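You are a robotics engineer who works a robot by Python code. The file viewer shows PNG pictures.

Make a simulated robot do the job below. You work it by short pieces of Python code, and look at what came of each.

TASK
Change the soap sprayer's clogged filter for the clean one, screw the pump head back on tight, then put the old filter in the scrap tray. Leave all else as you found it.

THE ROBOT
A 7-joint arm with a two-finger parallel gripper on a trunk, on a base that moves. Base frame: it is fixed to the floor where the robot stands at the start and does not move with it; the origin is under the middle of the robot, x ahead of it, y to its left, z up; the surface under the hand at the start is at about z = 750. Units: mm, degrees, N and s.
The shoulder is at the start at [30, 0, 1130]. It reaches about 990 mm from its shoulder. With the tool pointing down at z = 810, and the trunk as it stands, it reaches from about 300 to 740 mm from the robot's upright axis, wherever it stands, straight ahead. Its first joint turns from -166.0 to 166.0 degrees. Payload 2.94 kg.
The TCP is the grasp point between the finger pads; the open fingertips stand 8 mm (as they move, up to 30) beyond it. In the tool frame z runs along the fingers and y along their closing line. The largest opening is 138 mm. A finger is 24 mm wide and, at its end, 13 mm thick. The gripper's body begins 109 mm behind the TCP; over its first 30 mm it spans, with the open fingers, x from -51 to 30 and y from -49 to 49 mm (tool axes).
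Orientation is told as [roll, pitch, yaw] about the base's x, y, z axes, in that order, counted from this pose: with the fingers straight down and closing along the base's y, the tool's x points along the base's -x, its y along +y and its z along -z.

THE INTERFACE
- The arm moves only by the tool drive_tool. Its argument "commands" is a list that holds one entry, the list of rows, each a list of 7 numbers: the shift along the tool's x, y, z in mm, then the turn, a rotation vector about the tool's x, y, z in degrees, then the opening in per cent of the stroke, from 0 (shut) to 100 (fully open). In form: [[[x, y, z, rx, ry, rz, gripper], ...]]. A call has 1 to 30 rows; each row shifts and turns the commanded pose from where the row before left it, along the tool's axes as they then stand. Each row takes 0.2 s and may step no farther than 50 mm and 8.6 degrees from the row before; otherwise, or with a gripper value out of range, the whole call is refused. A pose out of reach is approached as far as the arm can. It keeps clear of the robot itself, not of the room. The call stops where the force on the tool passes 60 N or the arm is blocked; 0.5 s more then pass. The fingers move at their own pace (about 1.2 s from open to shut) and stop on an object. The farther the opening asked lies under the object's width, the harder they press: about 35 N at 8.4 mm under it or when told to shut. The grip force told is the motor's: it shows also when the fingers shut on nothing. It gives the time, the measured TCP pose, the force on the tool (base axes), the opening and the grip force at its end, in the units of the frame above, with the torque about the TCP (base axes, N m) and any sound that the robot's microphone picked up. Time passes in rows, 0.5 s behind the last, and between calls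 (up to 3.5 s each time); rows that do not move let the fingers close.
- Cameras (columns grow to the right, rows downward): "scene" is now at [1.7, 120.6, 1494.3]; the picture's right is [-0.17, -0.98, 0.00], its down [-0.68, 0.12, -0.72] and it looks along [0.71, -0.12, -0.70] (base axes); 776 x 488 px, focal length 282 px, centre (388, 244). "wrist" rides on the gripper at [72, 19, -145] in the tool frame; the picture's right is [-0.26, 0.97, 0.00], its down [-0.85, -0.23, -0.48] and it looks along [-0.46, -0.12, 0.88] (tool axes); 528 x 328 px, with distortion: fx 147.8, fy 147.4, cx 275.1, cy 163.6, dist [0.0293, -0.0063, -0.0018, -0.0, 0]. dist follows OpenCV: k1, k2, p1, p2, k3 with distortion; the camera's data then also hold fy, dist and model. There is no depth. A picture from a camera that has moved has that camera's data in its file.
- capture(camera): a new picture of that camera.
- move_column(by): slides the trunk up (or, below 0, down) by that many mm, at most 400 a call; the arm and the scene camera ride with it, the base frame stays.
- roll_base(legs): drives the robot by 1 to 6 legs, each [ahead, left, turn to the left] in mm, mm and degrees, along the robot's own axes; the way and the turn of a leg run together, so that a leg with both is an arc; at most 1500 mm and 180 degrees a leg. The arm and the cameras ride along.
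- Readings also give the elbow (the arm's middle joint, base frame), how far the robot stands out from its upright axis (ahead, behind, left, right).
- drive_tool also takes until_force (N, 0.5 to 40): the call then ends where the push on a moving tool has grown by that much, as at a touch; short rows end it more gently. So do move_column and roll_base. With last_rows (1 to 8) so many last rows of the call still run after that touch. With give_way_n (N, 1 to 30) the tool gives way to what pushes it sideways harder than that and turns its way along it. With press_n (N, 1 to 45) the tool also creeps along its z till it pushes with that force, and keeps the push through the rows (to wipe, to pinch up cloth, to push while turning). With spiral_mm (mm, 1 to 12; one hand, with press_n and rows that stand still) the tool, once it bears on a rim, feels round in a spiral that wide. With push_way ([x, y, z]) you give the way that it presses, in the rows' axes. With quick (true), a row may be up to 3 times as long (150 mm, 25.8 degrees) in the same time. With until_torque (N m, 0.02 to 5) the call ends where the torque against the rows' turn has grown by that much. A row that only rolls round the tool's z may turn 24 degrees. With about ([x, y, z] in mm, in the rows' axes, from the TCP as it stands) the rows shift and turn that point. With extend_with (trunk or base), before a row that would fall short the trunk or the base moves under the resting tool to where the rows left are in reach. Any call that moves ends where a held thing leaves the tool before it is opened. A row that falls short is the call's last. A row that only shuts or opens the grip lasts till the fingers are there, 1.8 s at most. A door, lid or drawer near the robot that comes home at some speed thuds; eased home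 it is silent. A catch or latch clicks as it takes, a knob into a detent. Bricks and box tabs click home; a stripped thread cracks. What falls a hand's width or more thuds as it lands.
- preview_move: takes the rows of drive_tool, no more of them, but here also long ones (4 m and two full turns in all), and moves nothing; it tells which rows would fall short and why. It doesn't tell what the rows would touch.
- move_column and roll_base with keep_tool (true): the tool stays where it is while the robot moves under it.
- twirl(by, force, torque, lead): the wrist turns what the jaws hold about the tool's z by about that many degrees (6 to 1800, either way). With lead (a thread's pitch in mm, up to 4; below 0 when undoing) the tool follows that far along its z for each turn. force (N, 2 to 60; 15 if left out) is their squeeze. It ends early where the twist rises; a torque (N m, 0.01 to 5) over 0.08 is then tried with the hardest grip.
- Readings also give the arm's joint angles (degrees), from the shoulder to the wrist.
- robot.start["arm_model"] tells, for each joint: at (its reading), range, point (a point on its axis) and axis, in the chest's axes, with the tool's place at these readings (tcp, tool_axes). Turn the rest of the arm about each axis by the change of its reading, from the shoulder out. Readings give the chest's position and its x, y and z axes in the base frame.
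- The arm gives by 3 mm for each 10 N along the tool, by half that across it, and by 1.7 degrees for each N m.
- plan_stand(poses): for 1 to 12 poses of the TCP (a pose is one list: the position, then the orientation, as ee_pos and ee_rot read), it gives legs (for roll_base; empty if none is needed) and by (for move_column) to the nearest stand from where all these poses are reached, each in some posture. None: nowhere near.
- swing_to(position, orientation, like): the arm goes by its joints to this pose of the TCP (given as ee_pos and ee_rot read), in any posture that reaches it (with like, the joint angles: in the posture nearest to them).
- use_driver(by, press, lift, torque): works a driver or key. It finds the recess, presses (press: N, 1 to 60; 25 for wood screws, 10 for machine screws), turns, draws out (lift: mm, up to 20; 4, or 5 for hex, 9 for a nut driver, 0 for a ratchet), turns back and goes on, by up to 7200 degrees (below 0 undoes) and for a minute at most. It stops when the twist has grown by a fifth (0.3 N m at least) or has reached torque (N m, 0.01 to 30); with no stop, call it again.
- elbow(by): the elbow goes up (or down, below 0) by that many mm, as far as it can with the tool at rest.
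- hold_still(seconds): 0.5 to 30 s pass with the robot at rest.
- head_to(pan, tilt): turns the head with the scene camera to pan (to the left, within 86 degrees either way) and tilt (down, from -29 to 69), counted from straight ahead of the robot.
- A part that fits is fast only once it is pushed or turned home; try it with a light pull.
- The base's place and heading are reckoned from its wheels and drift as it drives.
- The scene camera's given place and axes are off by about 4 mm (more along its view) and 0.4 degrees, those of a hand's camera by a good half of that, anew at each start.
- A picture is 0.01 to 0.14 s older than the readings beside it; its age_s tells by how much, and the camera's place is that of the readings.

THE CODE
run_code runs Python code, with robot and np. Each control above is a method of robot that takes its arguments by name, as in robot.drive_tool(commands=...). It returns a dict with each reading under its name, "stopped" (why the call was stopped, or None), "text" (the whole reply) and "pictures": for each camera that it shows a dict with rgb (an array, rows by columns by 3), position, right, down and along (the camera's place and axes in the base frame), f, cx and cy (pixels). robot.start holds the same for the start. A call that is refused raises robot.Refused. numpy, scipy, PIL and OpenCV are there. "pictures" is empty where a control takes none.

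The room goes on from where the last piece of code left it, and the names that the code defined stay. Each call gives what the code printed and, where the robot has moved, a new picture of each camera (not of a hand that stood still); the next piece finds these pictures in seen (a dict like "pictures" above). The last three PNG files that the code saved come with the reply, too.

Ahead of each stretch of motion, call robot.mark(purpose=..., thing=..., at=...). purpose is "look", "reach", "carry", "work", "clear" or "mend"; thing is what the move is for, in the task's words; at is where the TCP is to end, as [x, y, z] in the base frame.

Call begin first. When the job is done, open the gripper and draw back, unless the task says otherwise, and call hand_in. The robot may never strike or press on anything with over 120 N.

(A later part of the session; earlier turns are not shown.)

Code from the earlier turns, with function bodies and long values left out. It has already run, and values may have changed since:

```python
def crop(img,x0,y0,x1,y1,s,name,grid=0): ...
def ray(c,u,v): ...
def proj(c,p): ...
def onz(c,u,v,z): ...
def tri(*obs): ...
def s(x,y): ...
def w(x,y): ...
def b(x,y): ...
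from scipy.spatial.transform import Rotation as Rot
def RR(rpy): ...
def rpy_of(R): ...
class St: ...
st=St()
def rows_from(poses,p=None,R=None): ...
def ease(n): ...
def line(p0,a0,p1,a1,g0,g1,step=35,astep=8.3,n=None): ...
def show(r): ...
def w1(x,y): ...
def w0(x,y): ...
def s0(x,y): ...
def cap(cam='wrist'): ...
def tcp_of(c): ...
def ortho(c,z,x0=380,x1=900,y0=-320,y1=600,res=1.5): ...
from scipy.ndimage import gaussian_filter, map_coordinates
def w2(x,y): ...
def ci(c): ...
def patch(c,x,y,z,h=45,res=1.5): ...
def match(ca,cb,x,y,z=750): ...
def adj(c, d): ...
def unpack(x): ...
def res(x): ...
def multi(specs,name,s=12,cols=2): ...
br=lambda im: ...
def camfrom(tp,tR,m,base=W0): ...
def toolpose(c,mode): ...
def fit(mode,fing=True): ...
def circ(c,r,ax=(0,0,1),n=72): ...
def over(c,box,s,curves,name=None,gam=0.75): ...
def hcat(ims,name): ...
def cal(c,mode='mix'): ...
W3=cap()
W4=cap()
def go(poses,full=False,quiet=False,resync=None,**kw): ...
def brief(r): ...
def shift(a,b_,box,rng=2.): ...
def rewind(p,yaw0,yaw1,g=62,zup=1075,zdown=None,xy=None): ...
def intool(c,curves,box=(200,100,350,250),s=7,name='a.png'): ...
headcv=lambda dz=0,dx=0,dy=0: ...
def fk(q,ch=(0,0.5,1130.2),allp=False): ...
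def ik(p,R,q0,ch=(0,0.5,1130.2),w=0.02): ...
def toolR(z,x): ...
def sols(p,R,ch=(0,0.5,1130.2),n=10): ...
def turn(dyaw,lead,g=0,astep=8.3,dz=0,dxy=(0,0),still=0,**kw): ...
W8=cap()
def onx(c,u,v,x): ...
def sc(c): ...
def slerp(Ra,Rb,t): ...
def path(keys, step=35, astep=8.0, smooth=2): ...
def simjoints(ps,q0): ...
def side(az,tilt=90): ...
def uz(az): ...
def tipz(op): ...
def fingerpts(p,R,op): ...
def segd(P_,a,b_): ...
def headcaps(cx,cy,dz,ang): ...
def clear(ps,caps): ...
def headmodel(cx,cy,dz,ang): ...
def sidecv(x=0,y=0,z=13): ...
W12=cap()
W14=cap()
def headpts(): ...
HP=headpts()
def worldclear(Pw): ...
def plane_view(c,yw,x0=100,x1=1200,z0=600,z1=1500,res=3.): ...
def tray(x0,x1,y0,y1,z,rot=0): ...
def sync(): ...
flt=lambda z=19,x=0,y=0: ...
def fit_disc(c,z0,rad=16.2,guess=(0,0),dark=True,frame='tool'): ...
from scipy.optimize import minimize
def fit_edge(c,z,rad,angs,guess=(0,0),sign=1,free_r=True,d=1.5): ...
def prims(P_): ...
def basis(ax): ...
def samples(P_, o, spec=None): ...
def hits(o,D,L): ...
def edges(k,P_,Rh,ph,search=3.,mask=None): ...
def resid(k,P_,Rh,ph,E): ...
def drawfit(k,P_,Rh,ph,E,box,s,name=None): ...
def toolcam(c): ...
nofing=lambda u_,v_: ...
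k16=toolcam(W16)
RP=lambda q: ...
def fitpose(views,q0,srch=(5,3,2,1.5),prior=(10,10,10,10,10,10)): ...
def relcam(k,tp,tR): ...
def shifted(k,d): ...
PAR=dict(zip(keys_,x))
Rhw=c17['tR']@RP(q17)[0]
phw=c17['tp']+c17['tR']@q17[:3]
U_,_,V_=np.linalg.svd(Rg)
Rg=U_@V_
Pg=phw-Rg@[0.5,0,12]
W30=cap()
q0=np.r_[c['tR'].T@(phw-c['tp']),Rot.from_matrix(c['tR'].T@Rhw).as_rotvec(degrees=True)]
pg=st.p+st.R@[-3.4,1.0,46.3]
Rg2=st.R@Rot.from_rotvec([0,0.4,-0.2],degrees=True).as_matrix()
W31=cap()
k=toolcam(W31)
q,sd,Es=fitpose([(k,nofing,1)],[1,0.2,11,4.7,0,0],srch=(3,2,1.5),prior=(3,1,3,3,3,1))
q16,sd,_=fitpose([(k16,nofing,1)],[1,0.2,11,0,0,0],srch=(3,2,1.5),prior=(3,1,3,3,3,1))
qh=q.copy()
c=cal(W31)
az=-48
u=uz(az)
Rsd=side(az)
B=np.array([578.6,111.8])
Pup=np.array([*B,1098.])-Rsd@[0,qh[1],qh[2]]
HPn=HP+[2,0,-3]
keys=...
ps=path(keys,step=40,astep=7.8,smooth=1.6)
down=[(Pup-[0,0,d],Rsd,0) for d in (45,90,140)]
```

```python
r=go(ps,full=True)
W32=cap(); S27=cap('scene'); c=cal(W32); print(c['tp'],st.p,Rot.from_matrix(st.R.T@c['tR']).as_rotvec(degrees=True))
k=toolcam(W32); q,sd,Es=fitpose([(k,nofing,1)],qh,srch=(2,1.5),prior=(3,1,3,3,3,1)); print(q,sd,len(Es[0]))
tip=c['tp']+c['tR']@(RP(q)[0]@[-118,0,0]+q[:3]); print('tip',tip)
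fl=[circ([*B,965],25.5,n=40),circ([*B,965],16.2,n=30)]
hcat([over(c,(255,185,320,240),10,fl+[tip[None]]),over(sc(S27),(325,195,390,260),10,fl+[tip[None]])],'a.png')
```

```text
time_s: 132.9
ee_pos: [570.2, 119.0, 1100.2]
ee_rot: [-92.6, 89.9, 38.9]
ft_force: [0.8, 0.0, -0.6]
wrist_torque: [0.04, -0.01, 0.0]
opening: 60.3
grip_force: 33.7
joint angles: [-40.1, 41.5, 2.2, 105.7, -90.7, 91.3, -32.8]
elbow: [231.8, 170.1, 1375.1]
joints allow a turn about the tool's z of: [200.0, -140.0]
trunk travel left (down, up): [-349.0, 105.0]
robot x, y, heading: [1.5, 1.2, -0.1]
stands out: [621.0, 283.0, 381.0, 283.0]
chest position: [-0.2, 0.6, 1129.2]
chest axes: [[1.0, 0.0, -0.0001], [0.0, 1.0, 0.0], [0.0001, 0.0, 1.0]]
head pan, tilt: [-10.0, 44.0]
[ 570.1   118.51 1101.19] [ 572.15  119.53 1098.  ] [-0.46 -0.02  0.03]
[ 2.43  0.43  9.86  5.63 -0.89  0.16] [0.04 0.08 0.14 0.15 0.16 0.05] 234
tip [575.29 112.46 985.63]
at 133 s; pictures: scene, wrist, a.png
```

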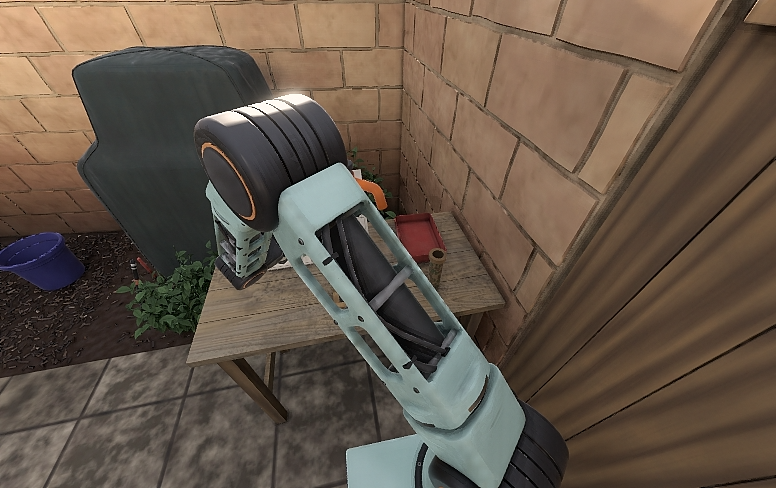

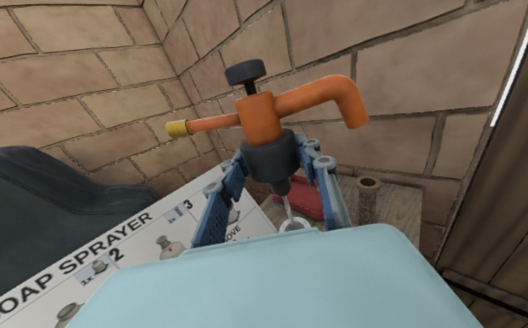

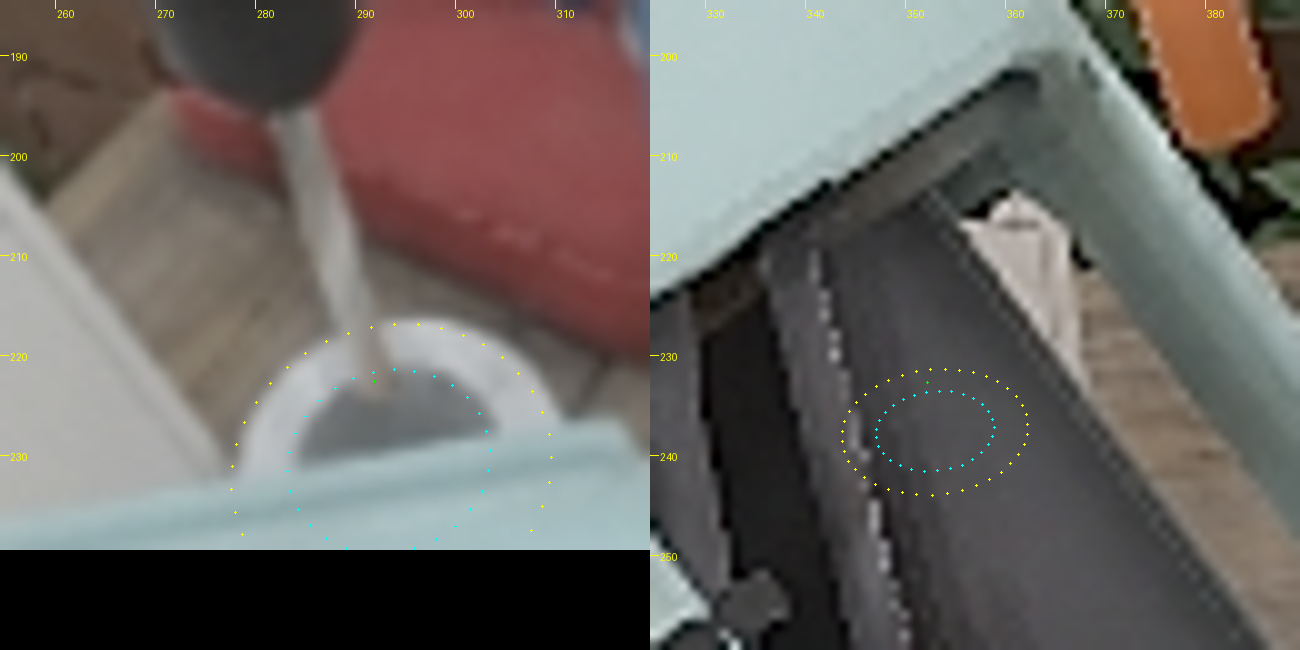

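```python
Rn=st.R@Rot.from_rotvec([0.3,0.7,0],degrees=True).as_matrix()
p1=st.p+[0.9,-0.2,-64]
r=go(path([(st.p,st.R,0),(st.p+[0.9,-0.2,-10],Rn,0),(p1,Rn,0)],step=14,smooth=1.2))
W33=cap(); c=cal(W33); print(c['tp'],st.p)
k=toolcam(W33); q,sd,Es=fitpose([(k,lambda u_,v_:nofing(u_,v_) and v_<192,1)],qh,srch=(2,1.5),prior=(3,1,3,3,0.5,1)); print(q,sd,len(Es[0]))
def fit_ring_side(c,xz,rad,angs,guess,sign=-1,d=1.5):
    k=toolcam(c); g=gaussian_filter(c['rgb'].astype(float).mean(2),0.5); t=np.radians(angs)
    def ring(x,r_): return proj(k,np.c_[np.full(len(t),xz),x[0]+r_*np.sin(t),x[1]+r_*np.cos(t)])
    def cost(x):
        a=ring(x,rad-d);b_=ring(x,rad+d)
        return -sign*np.mean(map_coordinates(g,[a[:,1],a[:,0]],order=3)-map_coordinates(g,[b_[:,1],b_[:,0]],order=3))
    best=min(((cost([guess[0]+a,guess[1]+b_]),a,b_) for a in range(-4,5) for b_ in range(-5,6)))
    x0=np.array([guess[0]+best[1],guess[1]+best[2]],float); o=minimize(cost,x0,method='Nelder-Mead',options=dict(initial_simplex=x0+np.vstack([np.zeros(2),np.eye(2)*0.5])))
    return o.x.round(2),round(o.fun,1)
aa=np.r_[np.arange(50,150,4),np.arange(190,290,4)]
z14=cal(W14)['tp'][2]; print(z14,'old',fit_ring_side(W14,965-z14,16.2,aa,(0,11)))
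xz=965-c['tp'][2]; fr=fit_ring_side(W33,xz,16.2,aa,(0,11)); print('now',xz,fr)
cvs=lambda xz,y,z:[circ([xz,y,z],25.5,(1,0,0),40),circ([xz,y,z],16.2,(1,0,0),30),circ([xz-13,y,z],25.5,(1,0,0),40)]
hcat([intool(W33,cvs(xz,0.4,10+0.012*xz),(255,170,320,235),10,None),intool(W14,cvs(965-z14,0.2,10.7),(255,170,320,235),10,None)],'a.png')
```

```text
134.5 [570.4, 119.1, 1035.3] [-173.1, 89.4, -40.9] F [1.1, 0.2, -1.0] T [0.02, -0.01, 0.01] op 60.3 33.5 j7 -25.6 []
[ 570.13  118.64 1036.31] [ 573.05  119.33 1034.  ]
[ 2.41  0.38  9.77  5.71 -1.04  0.19] [0.04 0.09 0.17 0.15 0.24 0.06] 213
1032.0512723379666 old (array([ 1.67, 12.6 ]), np.float64(-36.9))
now -71.30720482780634 (array([-0.37,  9.54]), np.float64(-57.2))
at 135 s; pictures: scene, wrist, a.png
```

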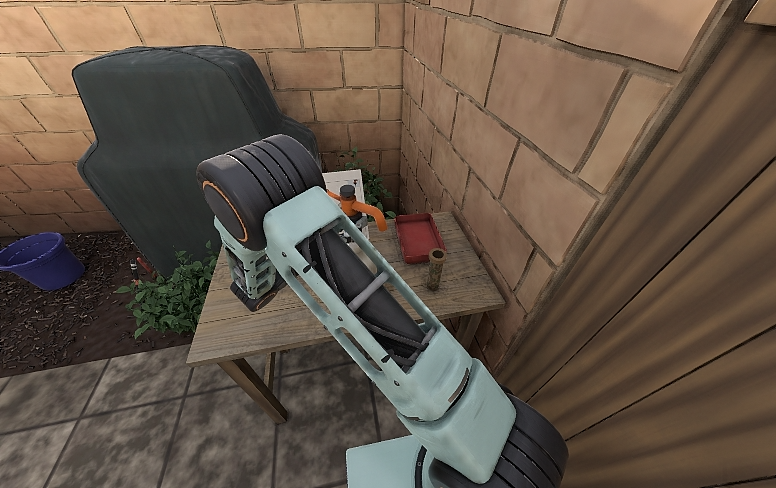

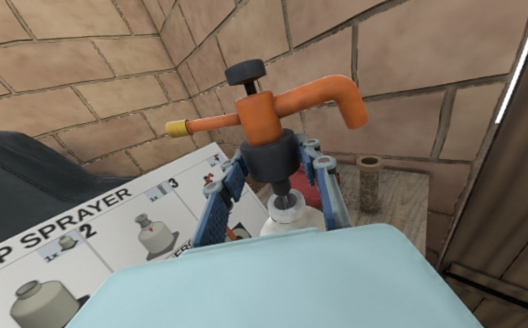

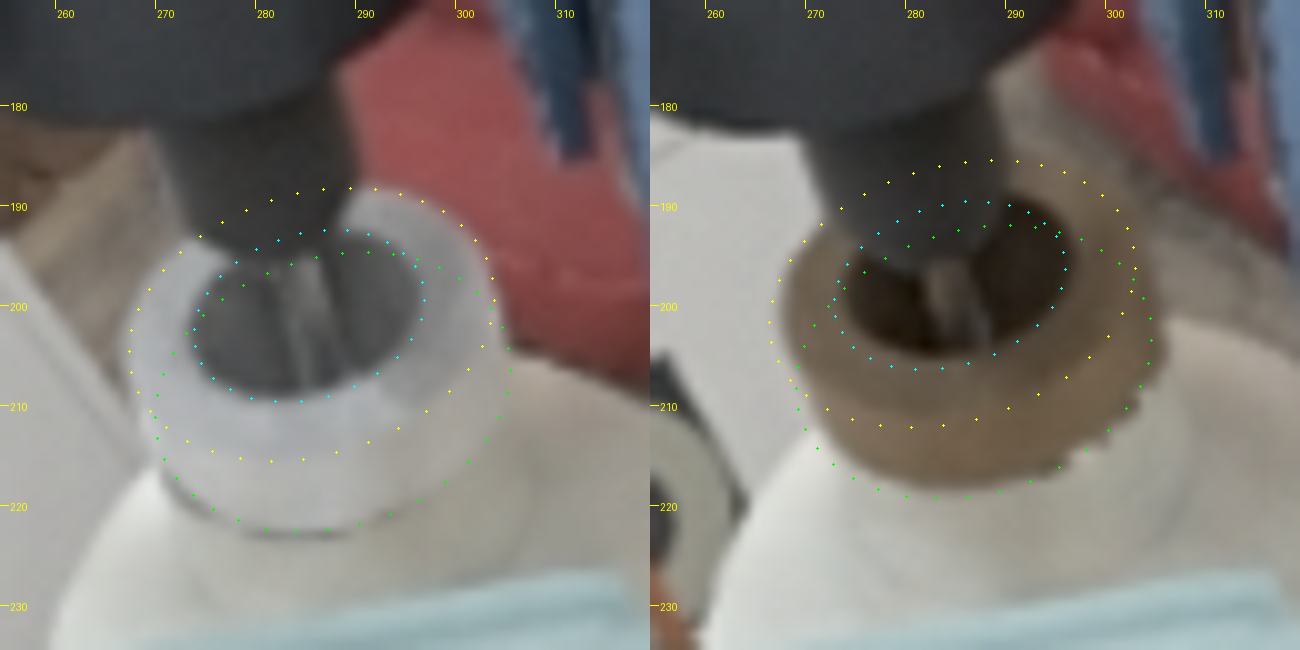

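```python
p0=st.p+st.R@[0,-0.5,1.2]; z0=st.p[2]
ds=[4,9,14,19,24,29,34,39,44,48]
r=go([(p0+[0,0,-d],st.R,0) for d in ds],until_force=2.5)
W34=cap(); c=cal(W34); print(c['tp'],st.p)
xz=965-c['tp'][2]
intool(W34,cvs(xz,0.4,9.5),(240,150,330,235),10,'a.png')
```

```text
137.0 [571.7, 119.3, 988.6] [-170.9, 89.3, -38.9] F [0.4, -0.4, -0.6] T [0.03, -0.01, -0.03] op 60.3 33.9 j7 -21.8 []
[572.28 118.34 989.17] [574.23 118.78 986.01]
at 137 s; pictures: scene, wrist, a.png
```

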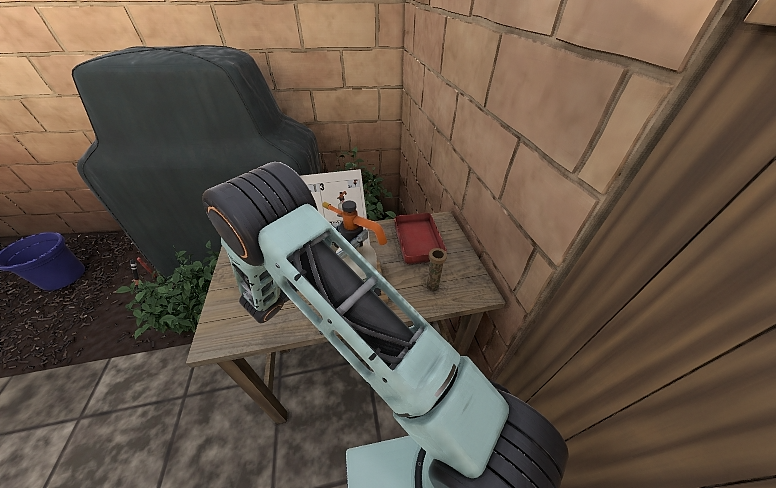

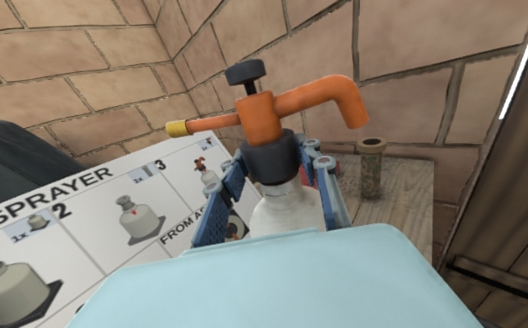

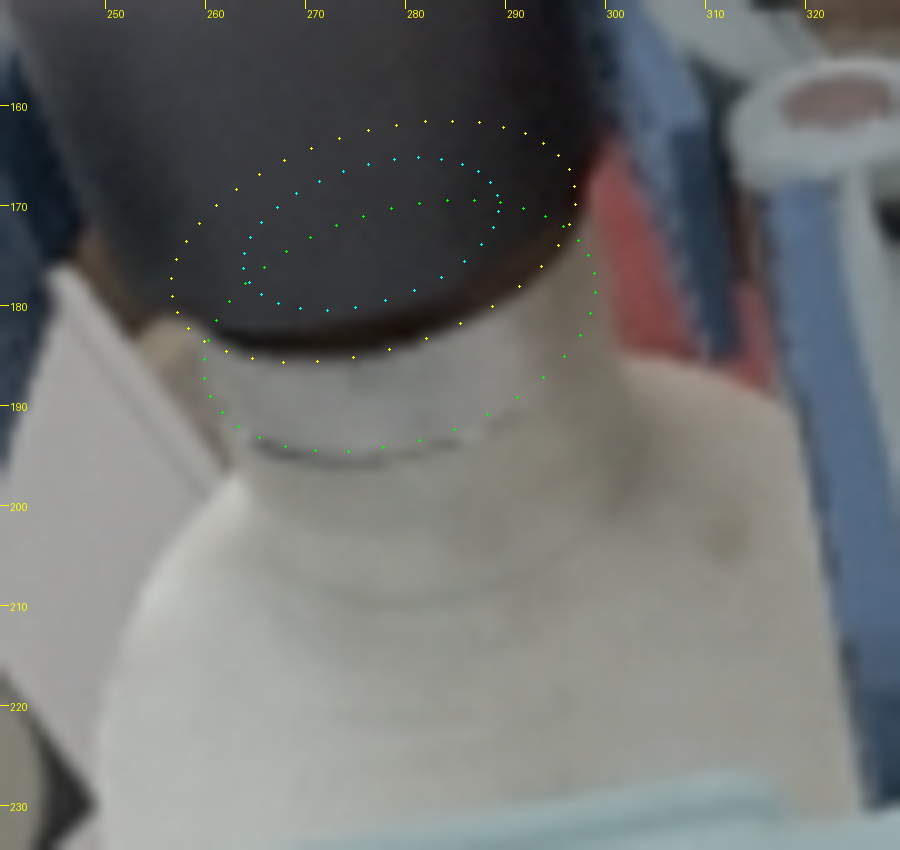

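```python
p0=st.p.copy()
ds=[3,6,8,10,13,16,19,22,24.5,26.5,28.5,30,31.5,33,34.5]
r=go([(p0+[0,0,-d],st.R,0) for d in ds],until_force=3.0,full=True)
r=robot.hold_still(seconds=0.6); st.last=r; brief(r)
W35=cap(); c=cal(W35); print(c['tp'],st.p)
k=toolcam(W35); q,sd,Es=fitpose([(k,lambda u_,v_:nofing(u_,v_) and v_<184,1)],qh,srch=(2,1.5),prior=(3,1,3,3,0.5,1)); print(q,'collar centre',c['tp']+c['tR']@q[:3])
hcat([intool(W35,sidecv(1,0.2,10.7),(225,120,335,235),6,None),intool(W12,sidecv(1,0.2,10.7),(225,120,335,235),6,None)],'a.png')
```

```text
time_s: 139.5
ee_pos: [573.3, 119.1, 965.2]
ee_rot: [-171.6, 89.4, -39.4]
ft_force: [0.3, 1.3, -2.1]
wrist_torque: [0.04, -0.04, -0.01]
opening: 60.3
grip_force: 34.2
joint angles: [-40.3, 60.0, 1.7, 99.6, -91.7, 91.6, -20.3]
elbow: [283.0, 213.3, 1277.5]
joints allow a turn about the tool's z of: [190.0, -150.0]
trunk travel left (down, up): [-349.0, 105.0]
robot x, y, heading: [1.5, 1.2, -0.1]
stands out: [625.0, 283.0, 377.0, 283.0]
chest position: [0.1, 0.4, 1127.5]
chest axes: [[1.0, 0.0, -0.0002], [0.0, 1.0, -0.0001], [0.0002, 0.0001, 1.0]]
head pan, tilt: [-10.0, 44.0]
stopped in row 10: the force on the tool changed by as much as was asked; the commanded pose now lies on the row's line, as far along as the tool got
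140.1 [572.3, 118.5, 965.6] [-171.6, 89.4, -39.4] F [-0.1, -0.4, -2.6] T [-0.02, 0.0, 0.0] op 60.3 33.7 j7 -20.2 ['mean force: [-0.08, -0.28, -2.06]']
[572.69 117.98 965.76] [573.3 119.1 965.2]
[ 2.41  0.41  9.79  5.75 -1.06  0.19] collar centre [578.93 110.47 968.27]
at 140 s; pictures: scene, wrist, a.png
```

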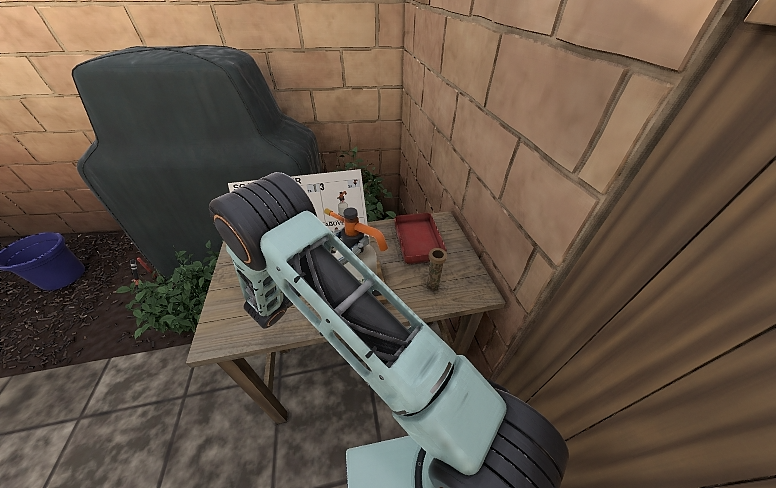

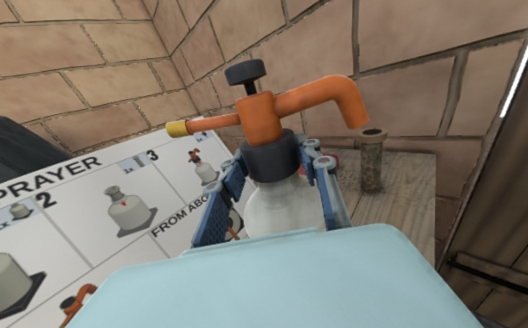

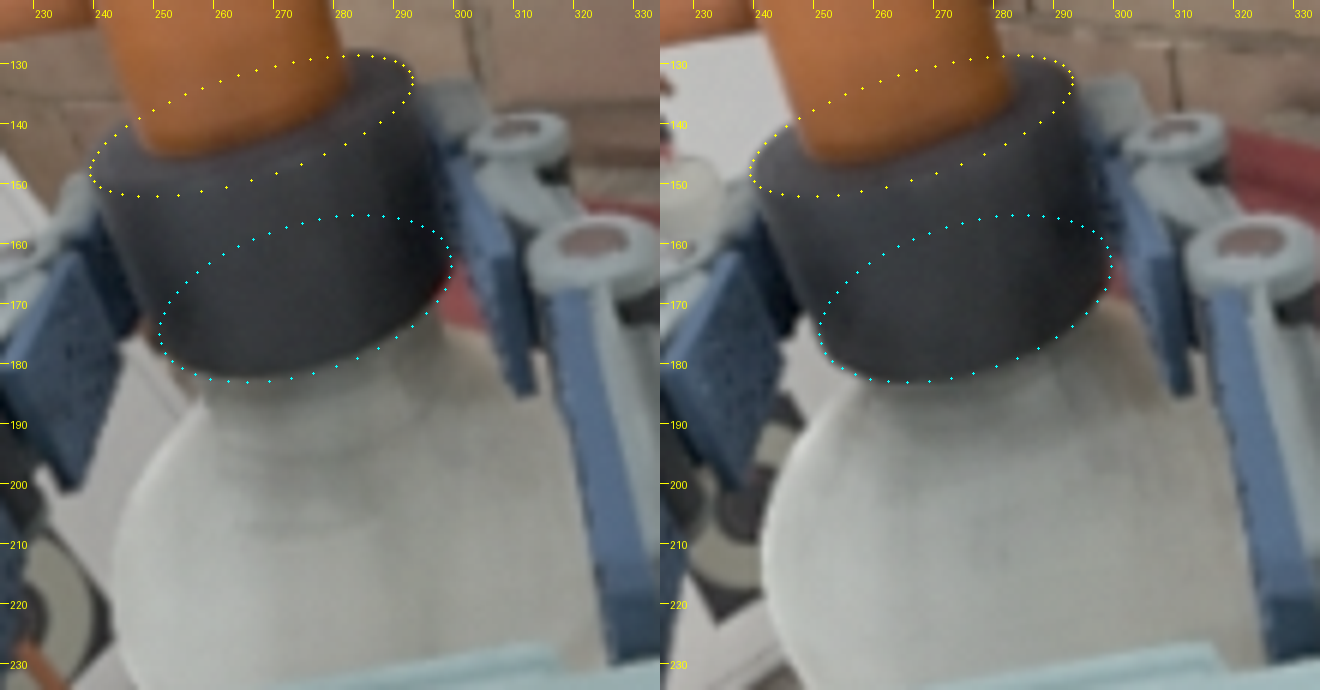

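```python
st.R=Rn; st.p=np.array([572.6,118.3,965.6])
for k_ in range(5):
    p=st.p+[0,0,-1.7]
    r=go([(p,st.R,0)]*3)
    if r['mean force'][2]>1.5 or np.hypot(*r['mean force'][:2])>2.5: break
W36=cap(); c=cal(W36); print(c['tp'],st.p)
k=toolcam(W36); q,sd,Es=fitpose([(k,lambda u_,v_:nofing(u_,v_) and v_<184,1)],qh,srch=(2,1.5),prior=(3,1,3,3,0.5,1)); print(q,'collar centre',c['tp']+c['tR']@q[:3])
hcat([intool(W36,sidecv(1,0.2,10.7),(225,120,335,235),6,None),intool(W12,sidecv(1,0.2,10.7),(225,120,335,235),6,None)],'a.png')
```

```text
140.9 [573.7, 118.5, 963.7] [-169.1, 89.4, -37.1] F [0.2, -0.6, -1.5] T [0.0, 0.0, -0.03] op 60.3 34.0 j7 -20.1 ['mean force: [-0.4, 0.25, -2.12]']
141.7 [573.3, 117.4, 961.9] [-171.2, 89.4, -39.1] F [0.2, -0.2, -1.7] T [0.02, -0.02, 0.0] op 60.3 34.3 j7 -19.9 ['mean force: [-0.48, 0.49, -1.49]']
142.4 [572.9, 117.3, 961.2] [-171.0, 89.4, -38.7] F [-0.8, 0.0, -1.6] T [0.03, 0.0, 0.0] op 60.3 33.1 j7 -19.8 ['mean force: [-0.2, 0.09, -1.32]']
143.1 [572.6, 118.7, 957.8] [-159.0, 89.5, -26.9] F [-0.9, 1.1, -4.8] T [0.11, -0.03, 0.02] op 60.3 33.4 j7 -19.5 ['mean force: [-0.36, 0.94, -3.5]']
143.8 [572.8, 118.5, 958.4] [-167.8, 89.4, -35.6] F [-1.0, 1.2, -1.3] T [0.01, -0.05, 0.02] op 60.3 33.9 j7 -19.5 ['mean force: [-1.18, 1.31, -2.03]']
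[573.12 118.02 958.73] [572.6 118.3 957.1]
[ 2.34  0.53  9.69  5.45 -1.36  0.01] collar centre [579.22 110.5  961.18]
at 144 s; pictures: scene, wrist, a.png
```

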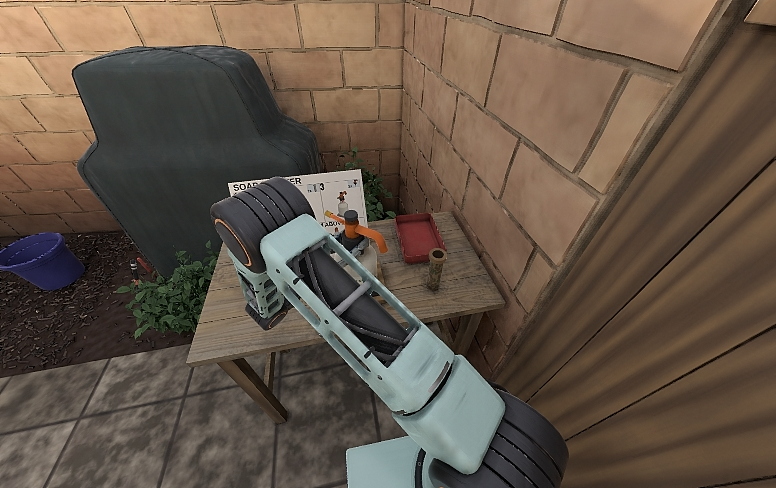

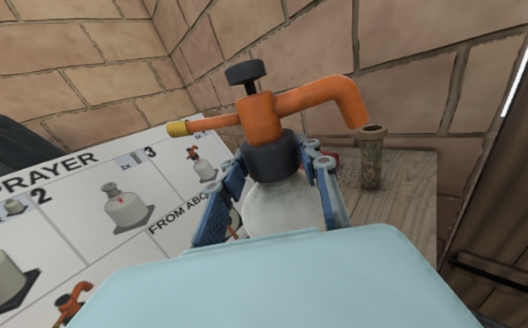

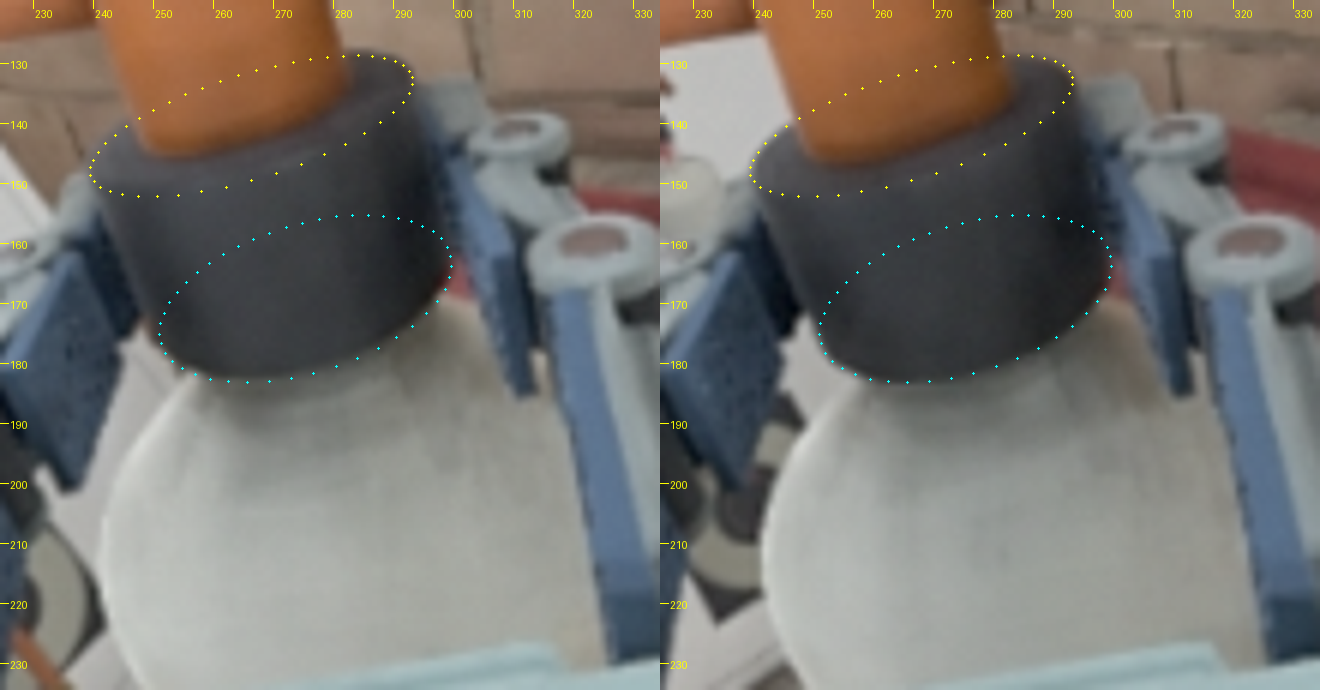

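```python
p=st.p+[-0.7,0.8,-1.0]
r=go([(p,st.R,0)]*3)
robot.mark(purpose='reach',thing='pump head (grip from above to screw it on)',at=[579,111,979])
r=go([(p,st.R,g) for g in (42,48,55,60)])
W37=cap(); c=cal(W37); k=toolcam(W37); q,sd,Es=fitpose([(k,lambda u_,v_:v_<184 and not(143<v_<173 and 225<u_<250),1)],qh,srch=(2,1.5),prior=(3,2,3,3,2,2))
Cw=c['tp']+c['tR']@q[:3]; Rw=c['tR']@RP(q)[0]; print(q,Cw,Rw[:,0],np.degrees(np.arctan2(Rw[1,1],Rw[0,1]))%360)
st.p=np.array([572.3,118.8,957.6])
C=np.array([578.8,111.3,958.]); Rt=RR([0,0,198])
keys=[(st.p,st.R,60),(C-u*74+[0,0,2],st.R,60),(C-u*82+[0,0,80],slerp(st.R,Rt,0.28),60),(C-u*35+[0,0,137],slerp(st.R,Rt,0.65),60),([578.8,111.3,1095],Rt,60),([578.8,111.3,1000],Rt,58)]
ps=path(keys,step=40,astep=8.3,smooth=1.6); print(len(ps),clear(ps,headcaps(578.8,111.3,10.5,227.5)))
print(robot.preview_move(commands=[rows_from(ps)])['text'])
```

```text
144.5 [571.1, 118.3, 957.1] [-173.9, 89.1, -41.8] F [-0.8, 2.4, 1.8] T [-0.09, -0.08, -0.03] op 60.3 34.0 j7 -19.6 ['mean force: [-0.69, 1.78, 0.97]']
146.1 [572.2, 117.7, 956.2] [-176.7, 89.1, -44.6] F [0.2, 0.2, 0.2] T [0.0, -0.01, -0.01] op 82.9 0.1 j7 -19.5 ['mean force: [-0.38, 0.4, 0.47]']
[ 3.6   0.04  9.66  5.29 -1.    0.07] [578.37 110.53 960.55] [ 0. -0.  1.] 227.34756714124185
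19 [9.0, 17.0, 29.0, 32.0, 35.0, 32.0, 27.0, 24.0, 23.0, 26.0, 31.0, 32.0, 31.0, 32.0, 33.0, 26.0, 20.0, 13.0, 9.0]
every row is in reach
at 146 s; pictures: scene, wrist
```

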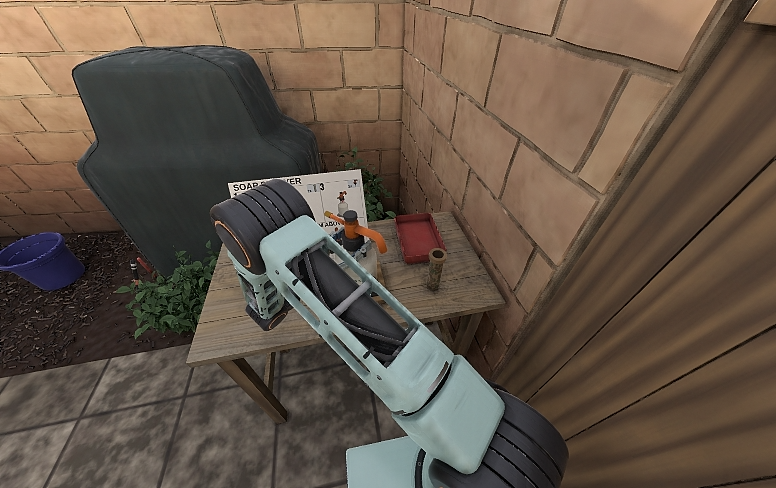

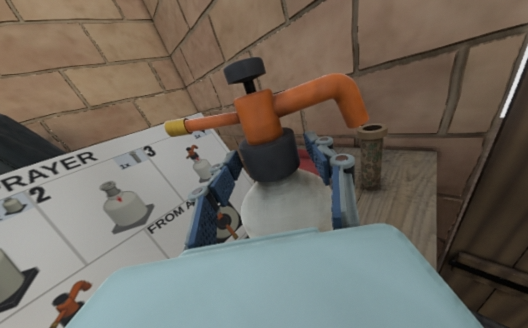

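```python
keys[-1]=([578.8,111.3,979.5],Rt,58)
ps=path(keys,step=40,astep=8.3,smooth=1.6)
r=go(ps,full=True); st.yaw=198.
W38=cap(); c=cal(W38); print(c['tp'],st.p)
def axial_q(head_deg,yaw,z=19.):
    Rh_=np.stack([[0,0,1.],uz(head_deg),np.cross([0,0,1.],uz(head_deg))],1); return RR([0,0,yaw]).T@Rh_
def fitaxial(c,R_,p0,mask=None,srch=(3,2,1.5),prior=(3,3,2,3,.4,.4)):
    # pose as a small change about the guess, in the head's own axes
    k=relcam(toolcam(c),np.zeros(3),R_); q0=np.r_[R_.T@np.array(p0,float),0,0,0]
    pr=np.r_[np.abs(R_.T)@np.array(prior[:3]),prior[3:]]
    q,sd,Es=fitpose([(k,mask or (lambda u_,v_: v_<226),1)],q0,srch,pr)
    return R_@q[:3],q[3:],(k,q,Es[0])
p_,a_,dbg=fitaxial(W38,axial_q(227.3,198),[0,0,c['tp'][2]-960.5]); print(p_,a_,len(dbg[2]))
drawfit(dbg[0],PAR,*RP(dbg[1]),dbg[2],(205,50,345,240),5,'a.png')
for n,c_,hd,yw in [('W3',W3,2,-166),('W4',W4,2,-166),('W8',W8,10,-158)]:
    print(n,fitaxial(c_,axial_q(hd,yw),[0,0,19])[:2],cal(c_)['tp'])
```

```text
time_s: 150.6
ee_pos: [578.8, 114.5, 979.3]
ee_rot: [-0.3, -0.1, -162.4]
ft_force: [-0.2, 0.2, 0.0]
wrist_torque: [0.03, -0.01, -0.04]
opening: 80.4
grip_force: 0.1
joint angles: [10.2, 40.3, 33.3, 84.0, -23.2, 62.8, -170.1]
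elbow: [285.5, -26.8, 1385.5]
joints allow a turn about the tool's z of: [360.0, -20.0]
trunk travel left (down, up): [-349.0, 105.0]
robot x, y, heading: [1.5, 1.2, -0.1]
stands out: [676.0, 283.0, 283.0, 283.0]
chest position: [-0.1, 0.2, 1127.0]
chest axes: [[1.0, 0.0, -0.0001], [0.0, 1.0, -0.0001], [0.0001, 0.0001, 1.0]]
head pan, tilt: [-10.0, 44.0]
[578.65 113.55 979.17] [578.8 111.3 979.5]
[ 0.19  2.68 19.69] [0.23 1.01 0.27] 162
W3 (array([-2.06, -0.88, 18.41]), array([-0.31,  0.19,  0.36])) [582.01 112.05 968.63]
W4 (array([-0.63,  0.09, 17.74]), array([-0.35,  0.38,  1.47])) [578.27 112.94 968.32]
W8 (array([-0.03,  0.06, 19.13]), array([-0.5 ,  0.16,  0.8 ])) [578.16 112.06 977.31]
at 151 s; pictures: scene, wrist, a.png
```

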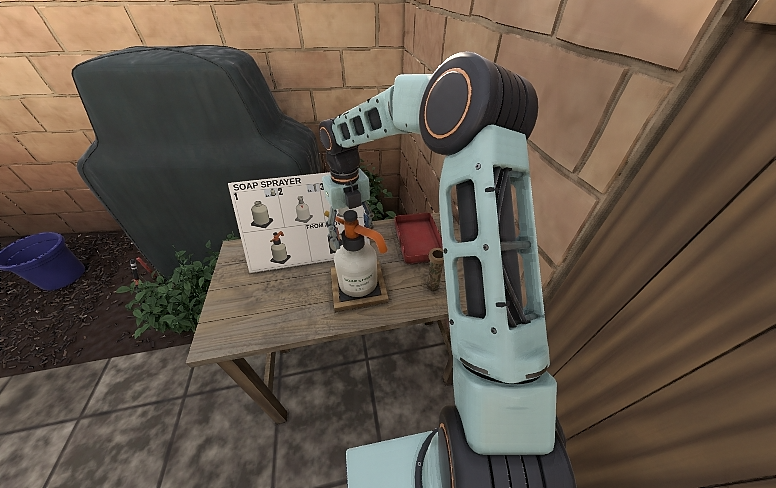

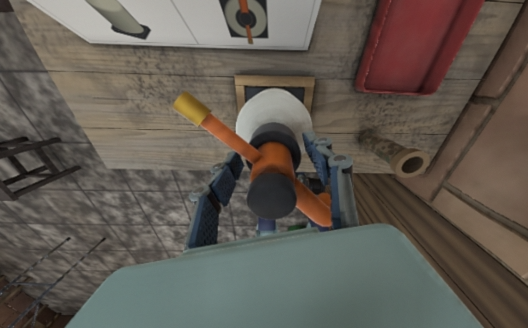

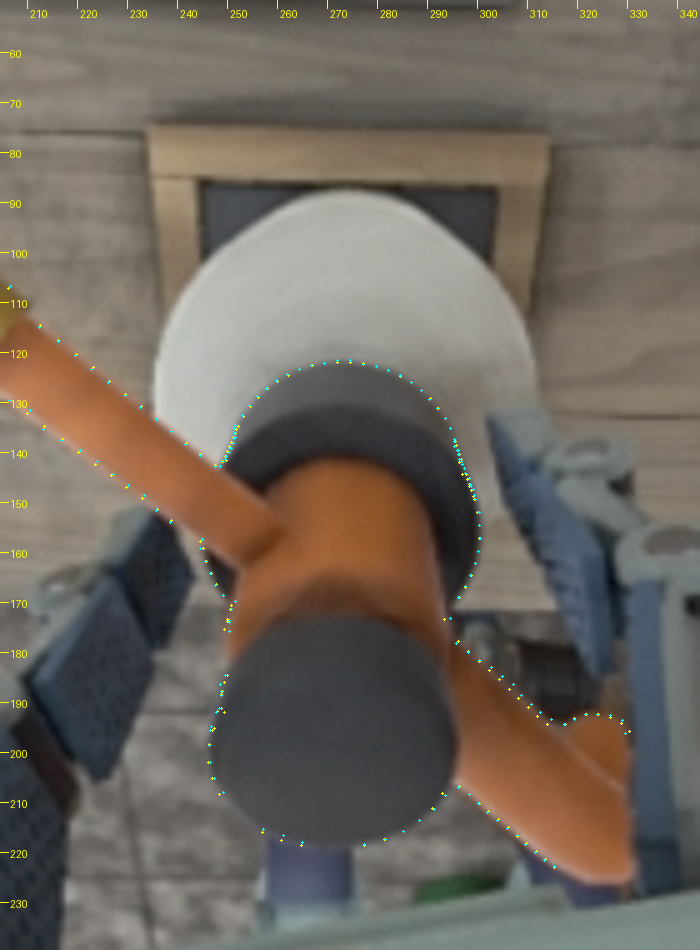

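```python
robot.mark(purpose='work',thing='pump head (screw on)',at=[579,111,975])
p=st.p+st.R@[0.2,2.6,0.3]
r=go([(p,st.R,50),(p,st.R,46),(p,st.R,0),(p,st.R,0),(p,st.R,0)])
S28=cap('scene')
r=turn(-45,4,dz=-0.9)
for d in (-90,-90):
    if r['stopped'] or abs(r['wrist_torque'][2])>0.3 or np.linalg.norm(r['ft_force'])>12: break
    r=turn(d,4)
print(st.p,st.yaw)
```

```text
151.9 [579.0, 111.6, 979.1] [-0.4, 0.0, -162.3] F [1.4, 1.9, 0.0] T [0.06, 0.02, 0.03] op 61.4 33.8 j7 -170.6 ['mean force: [0.13, 1.55, -0.01]']
153.5 [579.0, 111.8, 979.1] [-0.4, -0.1, 153.1] F [-2.2, 3.3, 4.2] T [0.18, -0.01, 0.08] op 61.4 34.6 j7 -130.6 []
156.2 [579.3, 111.7, 976.6] [-0.1, -0.2, 62.8] F [-2.5, 3.3, 4.1] T [-0.06, -0.19, 0.08] op 61.4 34.5 j7 -49.5 []
158.7 [579.9, 110.6, 977.3] [0.1, 0.1, -27.3] F [0.6, 1.9, 4.0] T [-0.1, 0.05, 0.05] op 61.4 33.9 j7 31.4 []
[579.79 108.89 975.8 ] -27.0
at 159 s; pictures: scene, wrist
```

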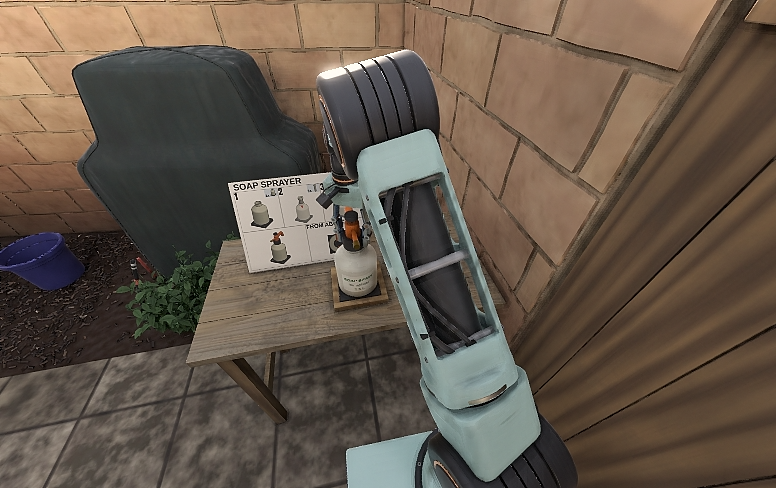

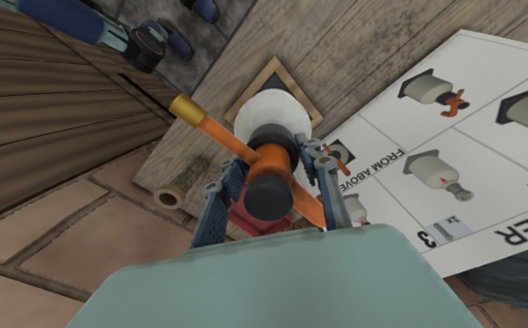

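```python
r=turn(-135,4,dz=0.4,dxy=(-0.3,0.8),still=2)
print(st.p,st.yaw)
robot.mark(purpose='work',thing='pump head (new grip to go on screwing)',at=[579,111,975])
p=st.p+[0,0,0.5]
r=go([(p,st.R,0),(p,st.R,62),(p,st.R,62)]+rewind(p,-162,198,zup=1078)+line([p[0],p[1],1078],[0,0,198],[579.0,110.0,975.3],[0,0,198],62,58,step=35)); st.yaw=198.
W39=cap(); c=cal(W39); S29=cap('scene')
p_,a_,dbg=fitaxial(W39,axial_q(227.3,198),[0,0,19]); print(p_,a_,len(dbg[2]),c['tp'],'collar z',c['tp'][2]-p_[2], r['joint angles'])
drawfit(dbg[0],PAR,*RP(dbg[1]),dbg[2],(205,50,345,240),5,'a.png')
print('hook',shift(S28,S29,(372,228,390,252),3),'foot',shift(S28,S29,(340,291,372,299)))
```

```text
162.5 [578.9, 112.2, 975.3] [-0.5, 0.0, -162.1] F [0.9, 2.2, 2.3] T [0.14, 0.01, 0.06] op 61.4 34.1 j7 151.0 ['mean force: [0.05, 3.23, 2.84]']
[579.49 109.69 974.7 ] -162.0
169.4 [577.2, 110.2, 974.0] [0.1, -0.2, -162.4] F [-0.2, -0.6, 0.0] T [-0.01, 0.02, 0.0] op 80.2 0.1 j7 -169.5 []
[ 0.92 -0.45 18.07] [0.89 0.71 0.56] 174 [578.29 110.69 973.31] collar z 955.2399211277439 [10.7, 41.0, 33.9, 84.2, -24.4, 62.4, -169.5]
hook (array([0.03, 0.59]), np.float64(0.6443676185031778)) foot (array([-0.14,  0.12]), np.float64(0.9945049348813514))
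at 169 s; pictures: scene, wrist, a.png
```

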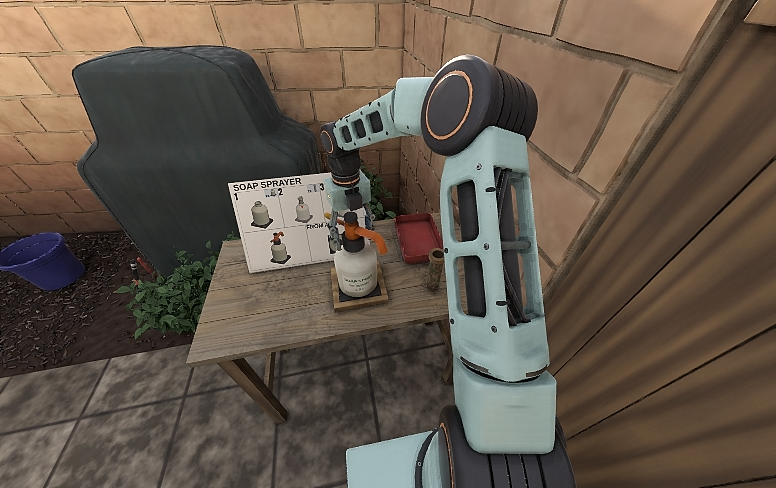

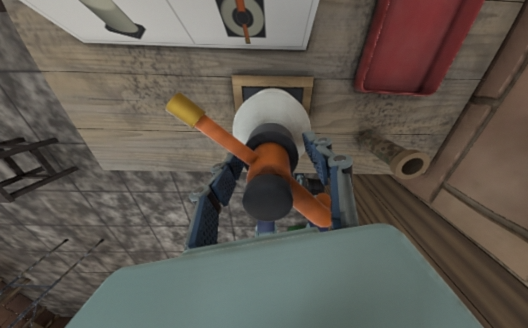

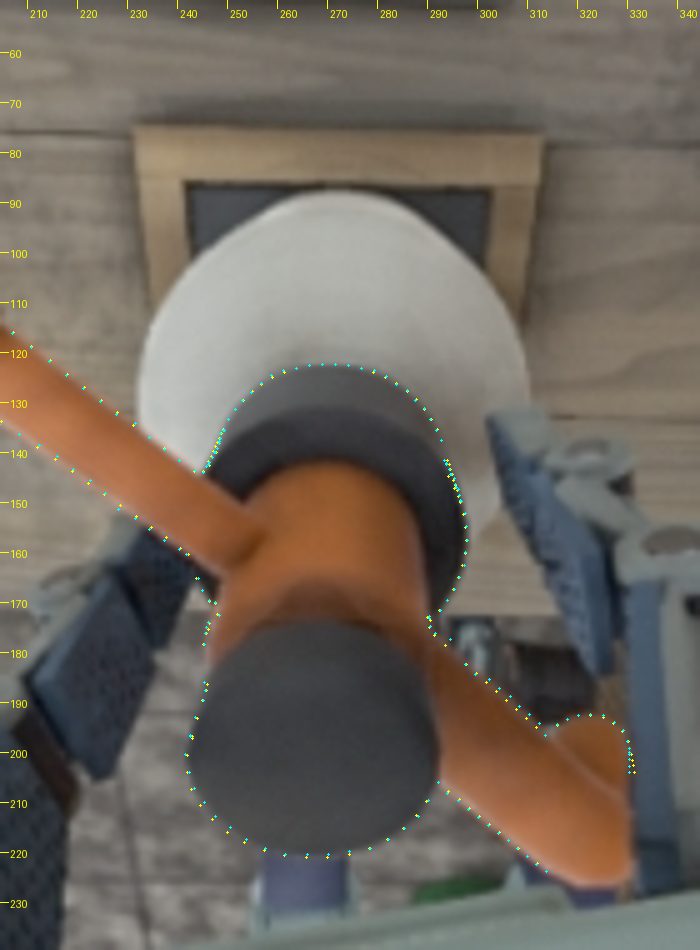

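```python
robot.mark(purpose='work',thing='pump head (screw on)',at=[579,111,971])
p=st.p+st.R@[0.8,-0.8,0]
r=go([(p,st.R,50),(p,st.R,46),(p,st.R,0),(p,st.R,0),(p,st.R,0)])
r=turn(-180,4,dz=-0.4,dxy=(-0.3,0.5))
if not(r['stopped'] or abs(r['wrist_torque'][2])>0.3 or np.linalg.norm(r['ft_force'])>12):
    r=turn(-180,4,dxy=(0,0.5),still=2)
print(st.p,st.yaw)
```

```text
170.7 [579.5, 112.8, 973.2] [-0.1, 0.0, -162.4] F [0.3, 0.6, -0.2] T [-0.05, -0.06, 0.01] op 61.4 33.8 j7 -169.5 ['mean force: [-0.03, 0.35, 0.25]']
175.5 [579.1, 110.8, 971.5] [-0.2, 0.0, 17.7] F [-1.5, 0.3, 0.2] T [0.0, -0.03, 0.07] op 61.4 34.2 j7 -8.5 []
180.3 [580.0, 112.3, 968.9] [-0.3, 0.0, -162.4] F [-0.2, 1.8, -0.3] T [-0.06, 0.06, -0.02] op 61.4 34.2 j7 151.3 ['mean force: [0.4, 1.24, -0.13]']
[579.21 112.01 970.9 ] -162.0
at 180 s; pictures: scene, wrist
```

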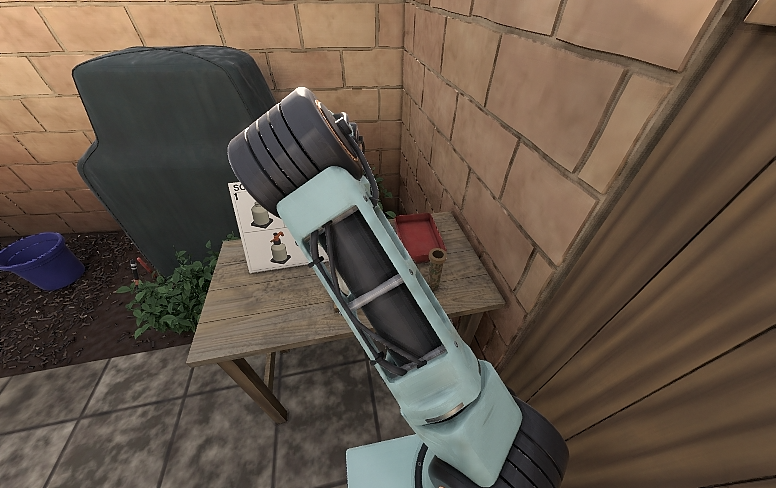

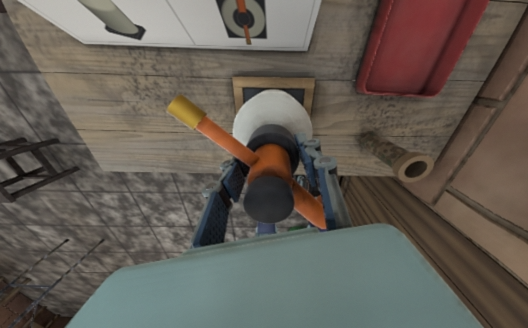

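```python
robot.mark(purpose='work',thing='pump head (new grip to tighten)',at=[579,111,970])
p=st.p.copy()
r=go([(p,st.R,62),(p,st.R,62)]+rewind(p,-162,75,zup=1074)+line([p[0],p[1],1074],[0,0,75],[579.0,111.6,971.5],[0,0,75],62,58,step=35)); st.yaw=75.
W40=cap(); c=cal(W40); S30=cap('scene')
p_,a_,dbg=fitaxial(W40,axial_q(227.3,75),[0,0,19]); print(p_,a_,len(dbg[2]),c['tp'],'collar z',c['tp'][2]-p_[2], r['joint angles'])
drawfit(dbg[0],PAR,*RP(dbg[1]),dbg[2],(195,30,375,240),5,'a.png')
```

```text
186.0 [580.6, 110.3, 970.7] [0.0, 0.0, 75.2] F [0.6, 0.8, 0.0] T [-0.02, 0.03, 0.01] op 80.1 0.0 j7 -63.7 []
[-1.96  1.35 18.91] [ 0.38  0.14 -0.4 ] 137 [580.21 110.77 970.09] collar z 951.1814333115392 [-11.0, 37.1, 0.4, 84.1, -0.3, 58.9, -63.7]
at 186 s; pictures: scene, wrist, a.png
```

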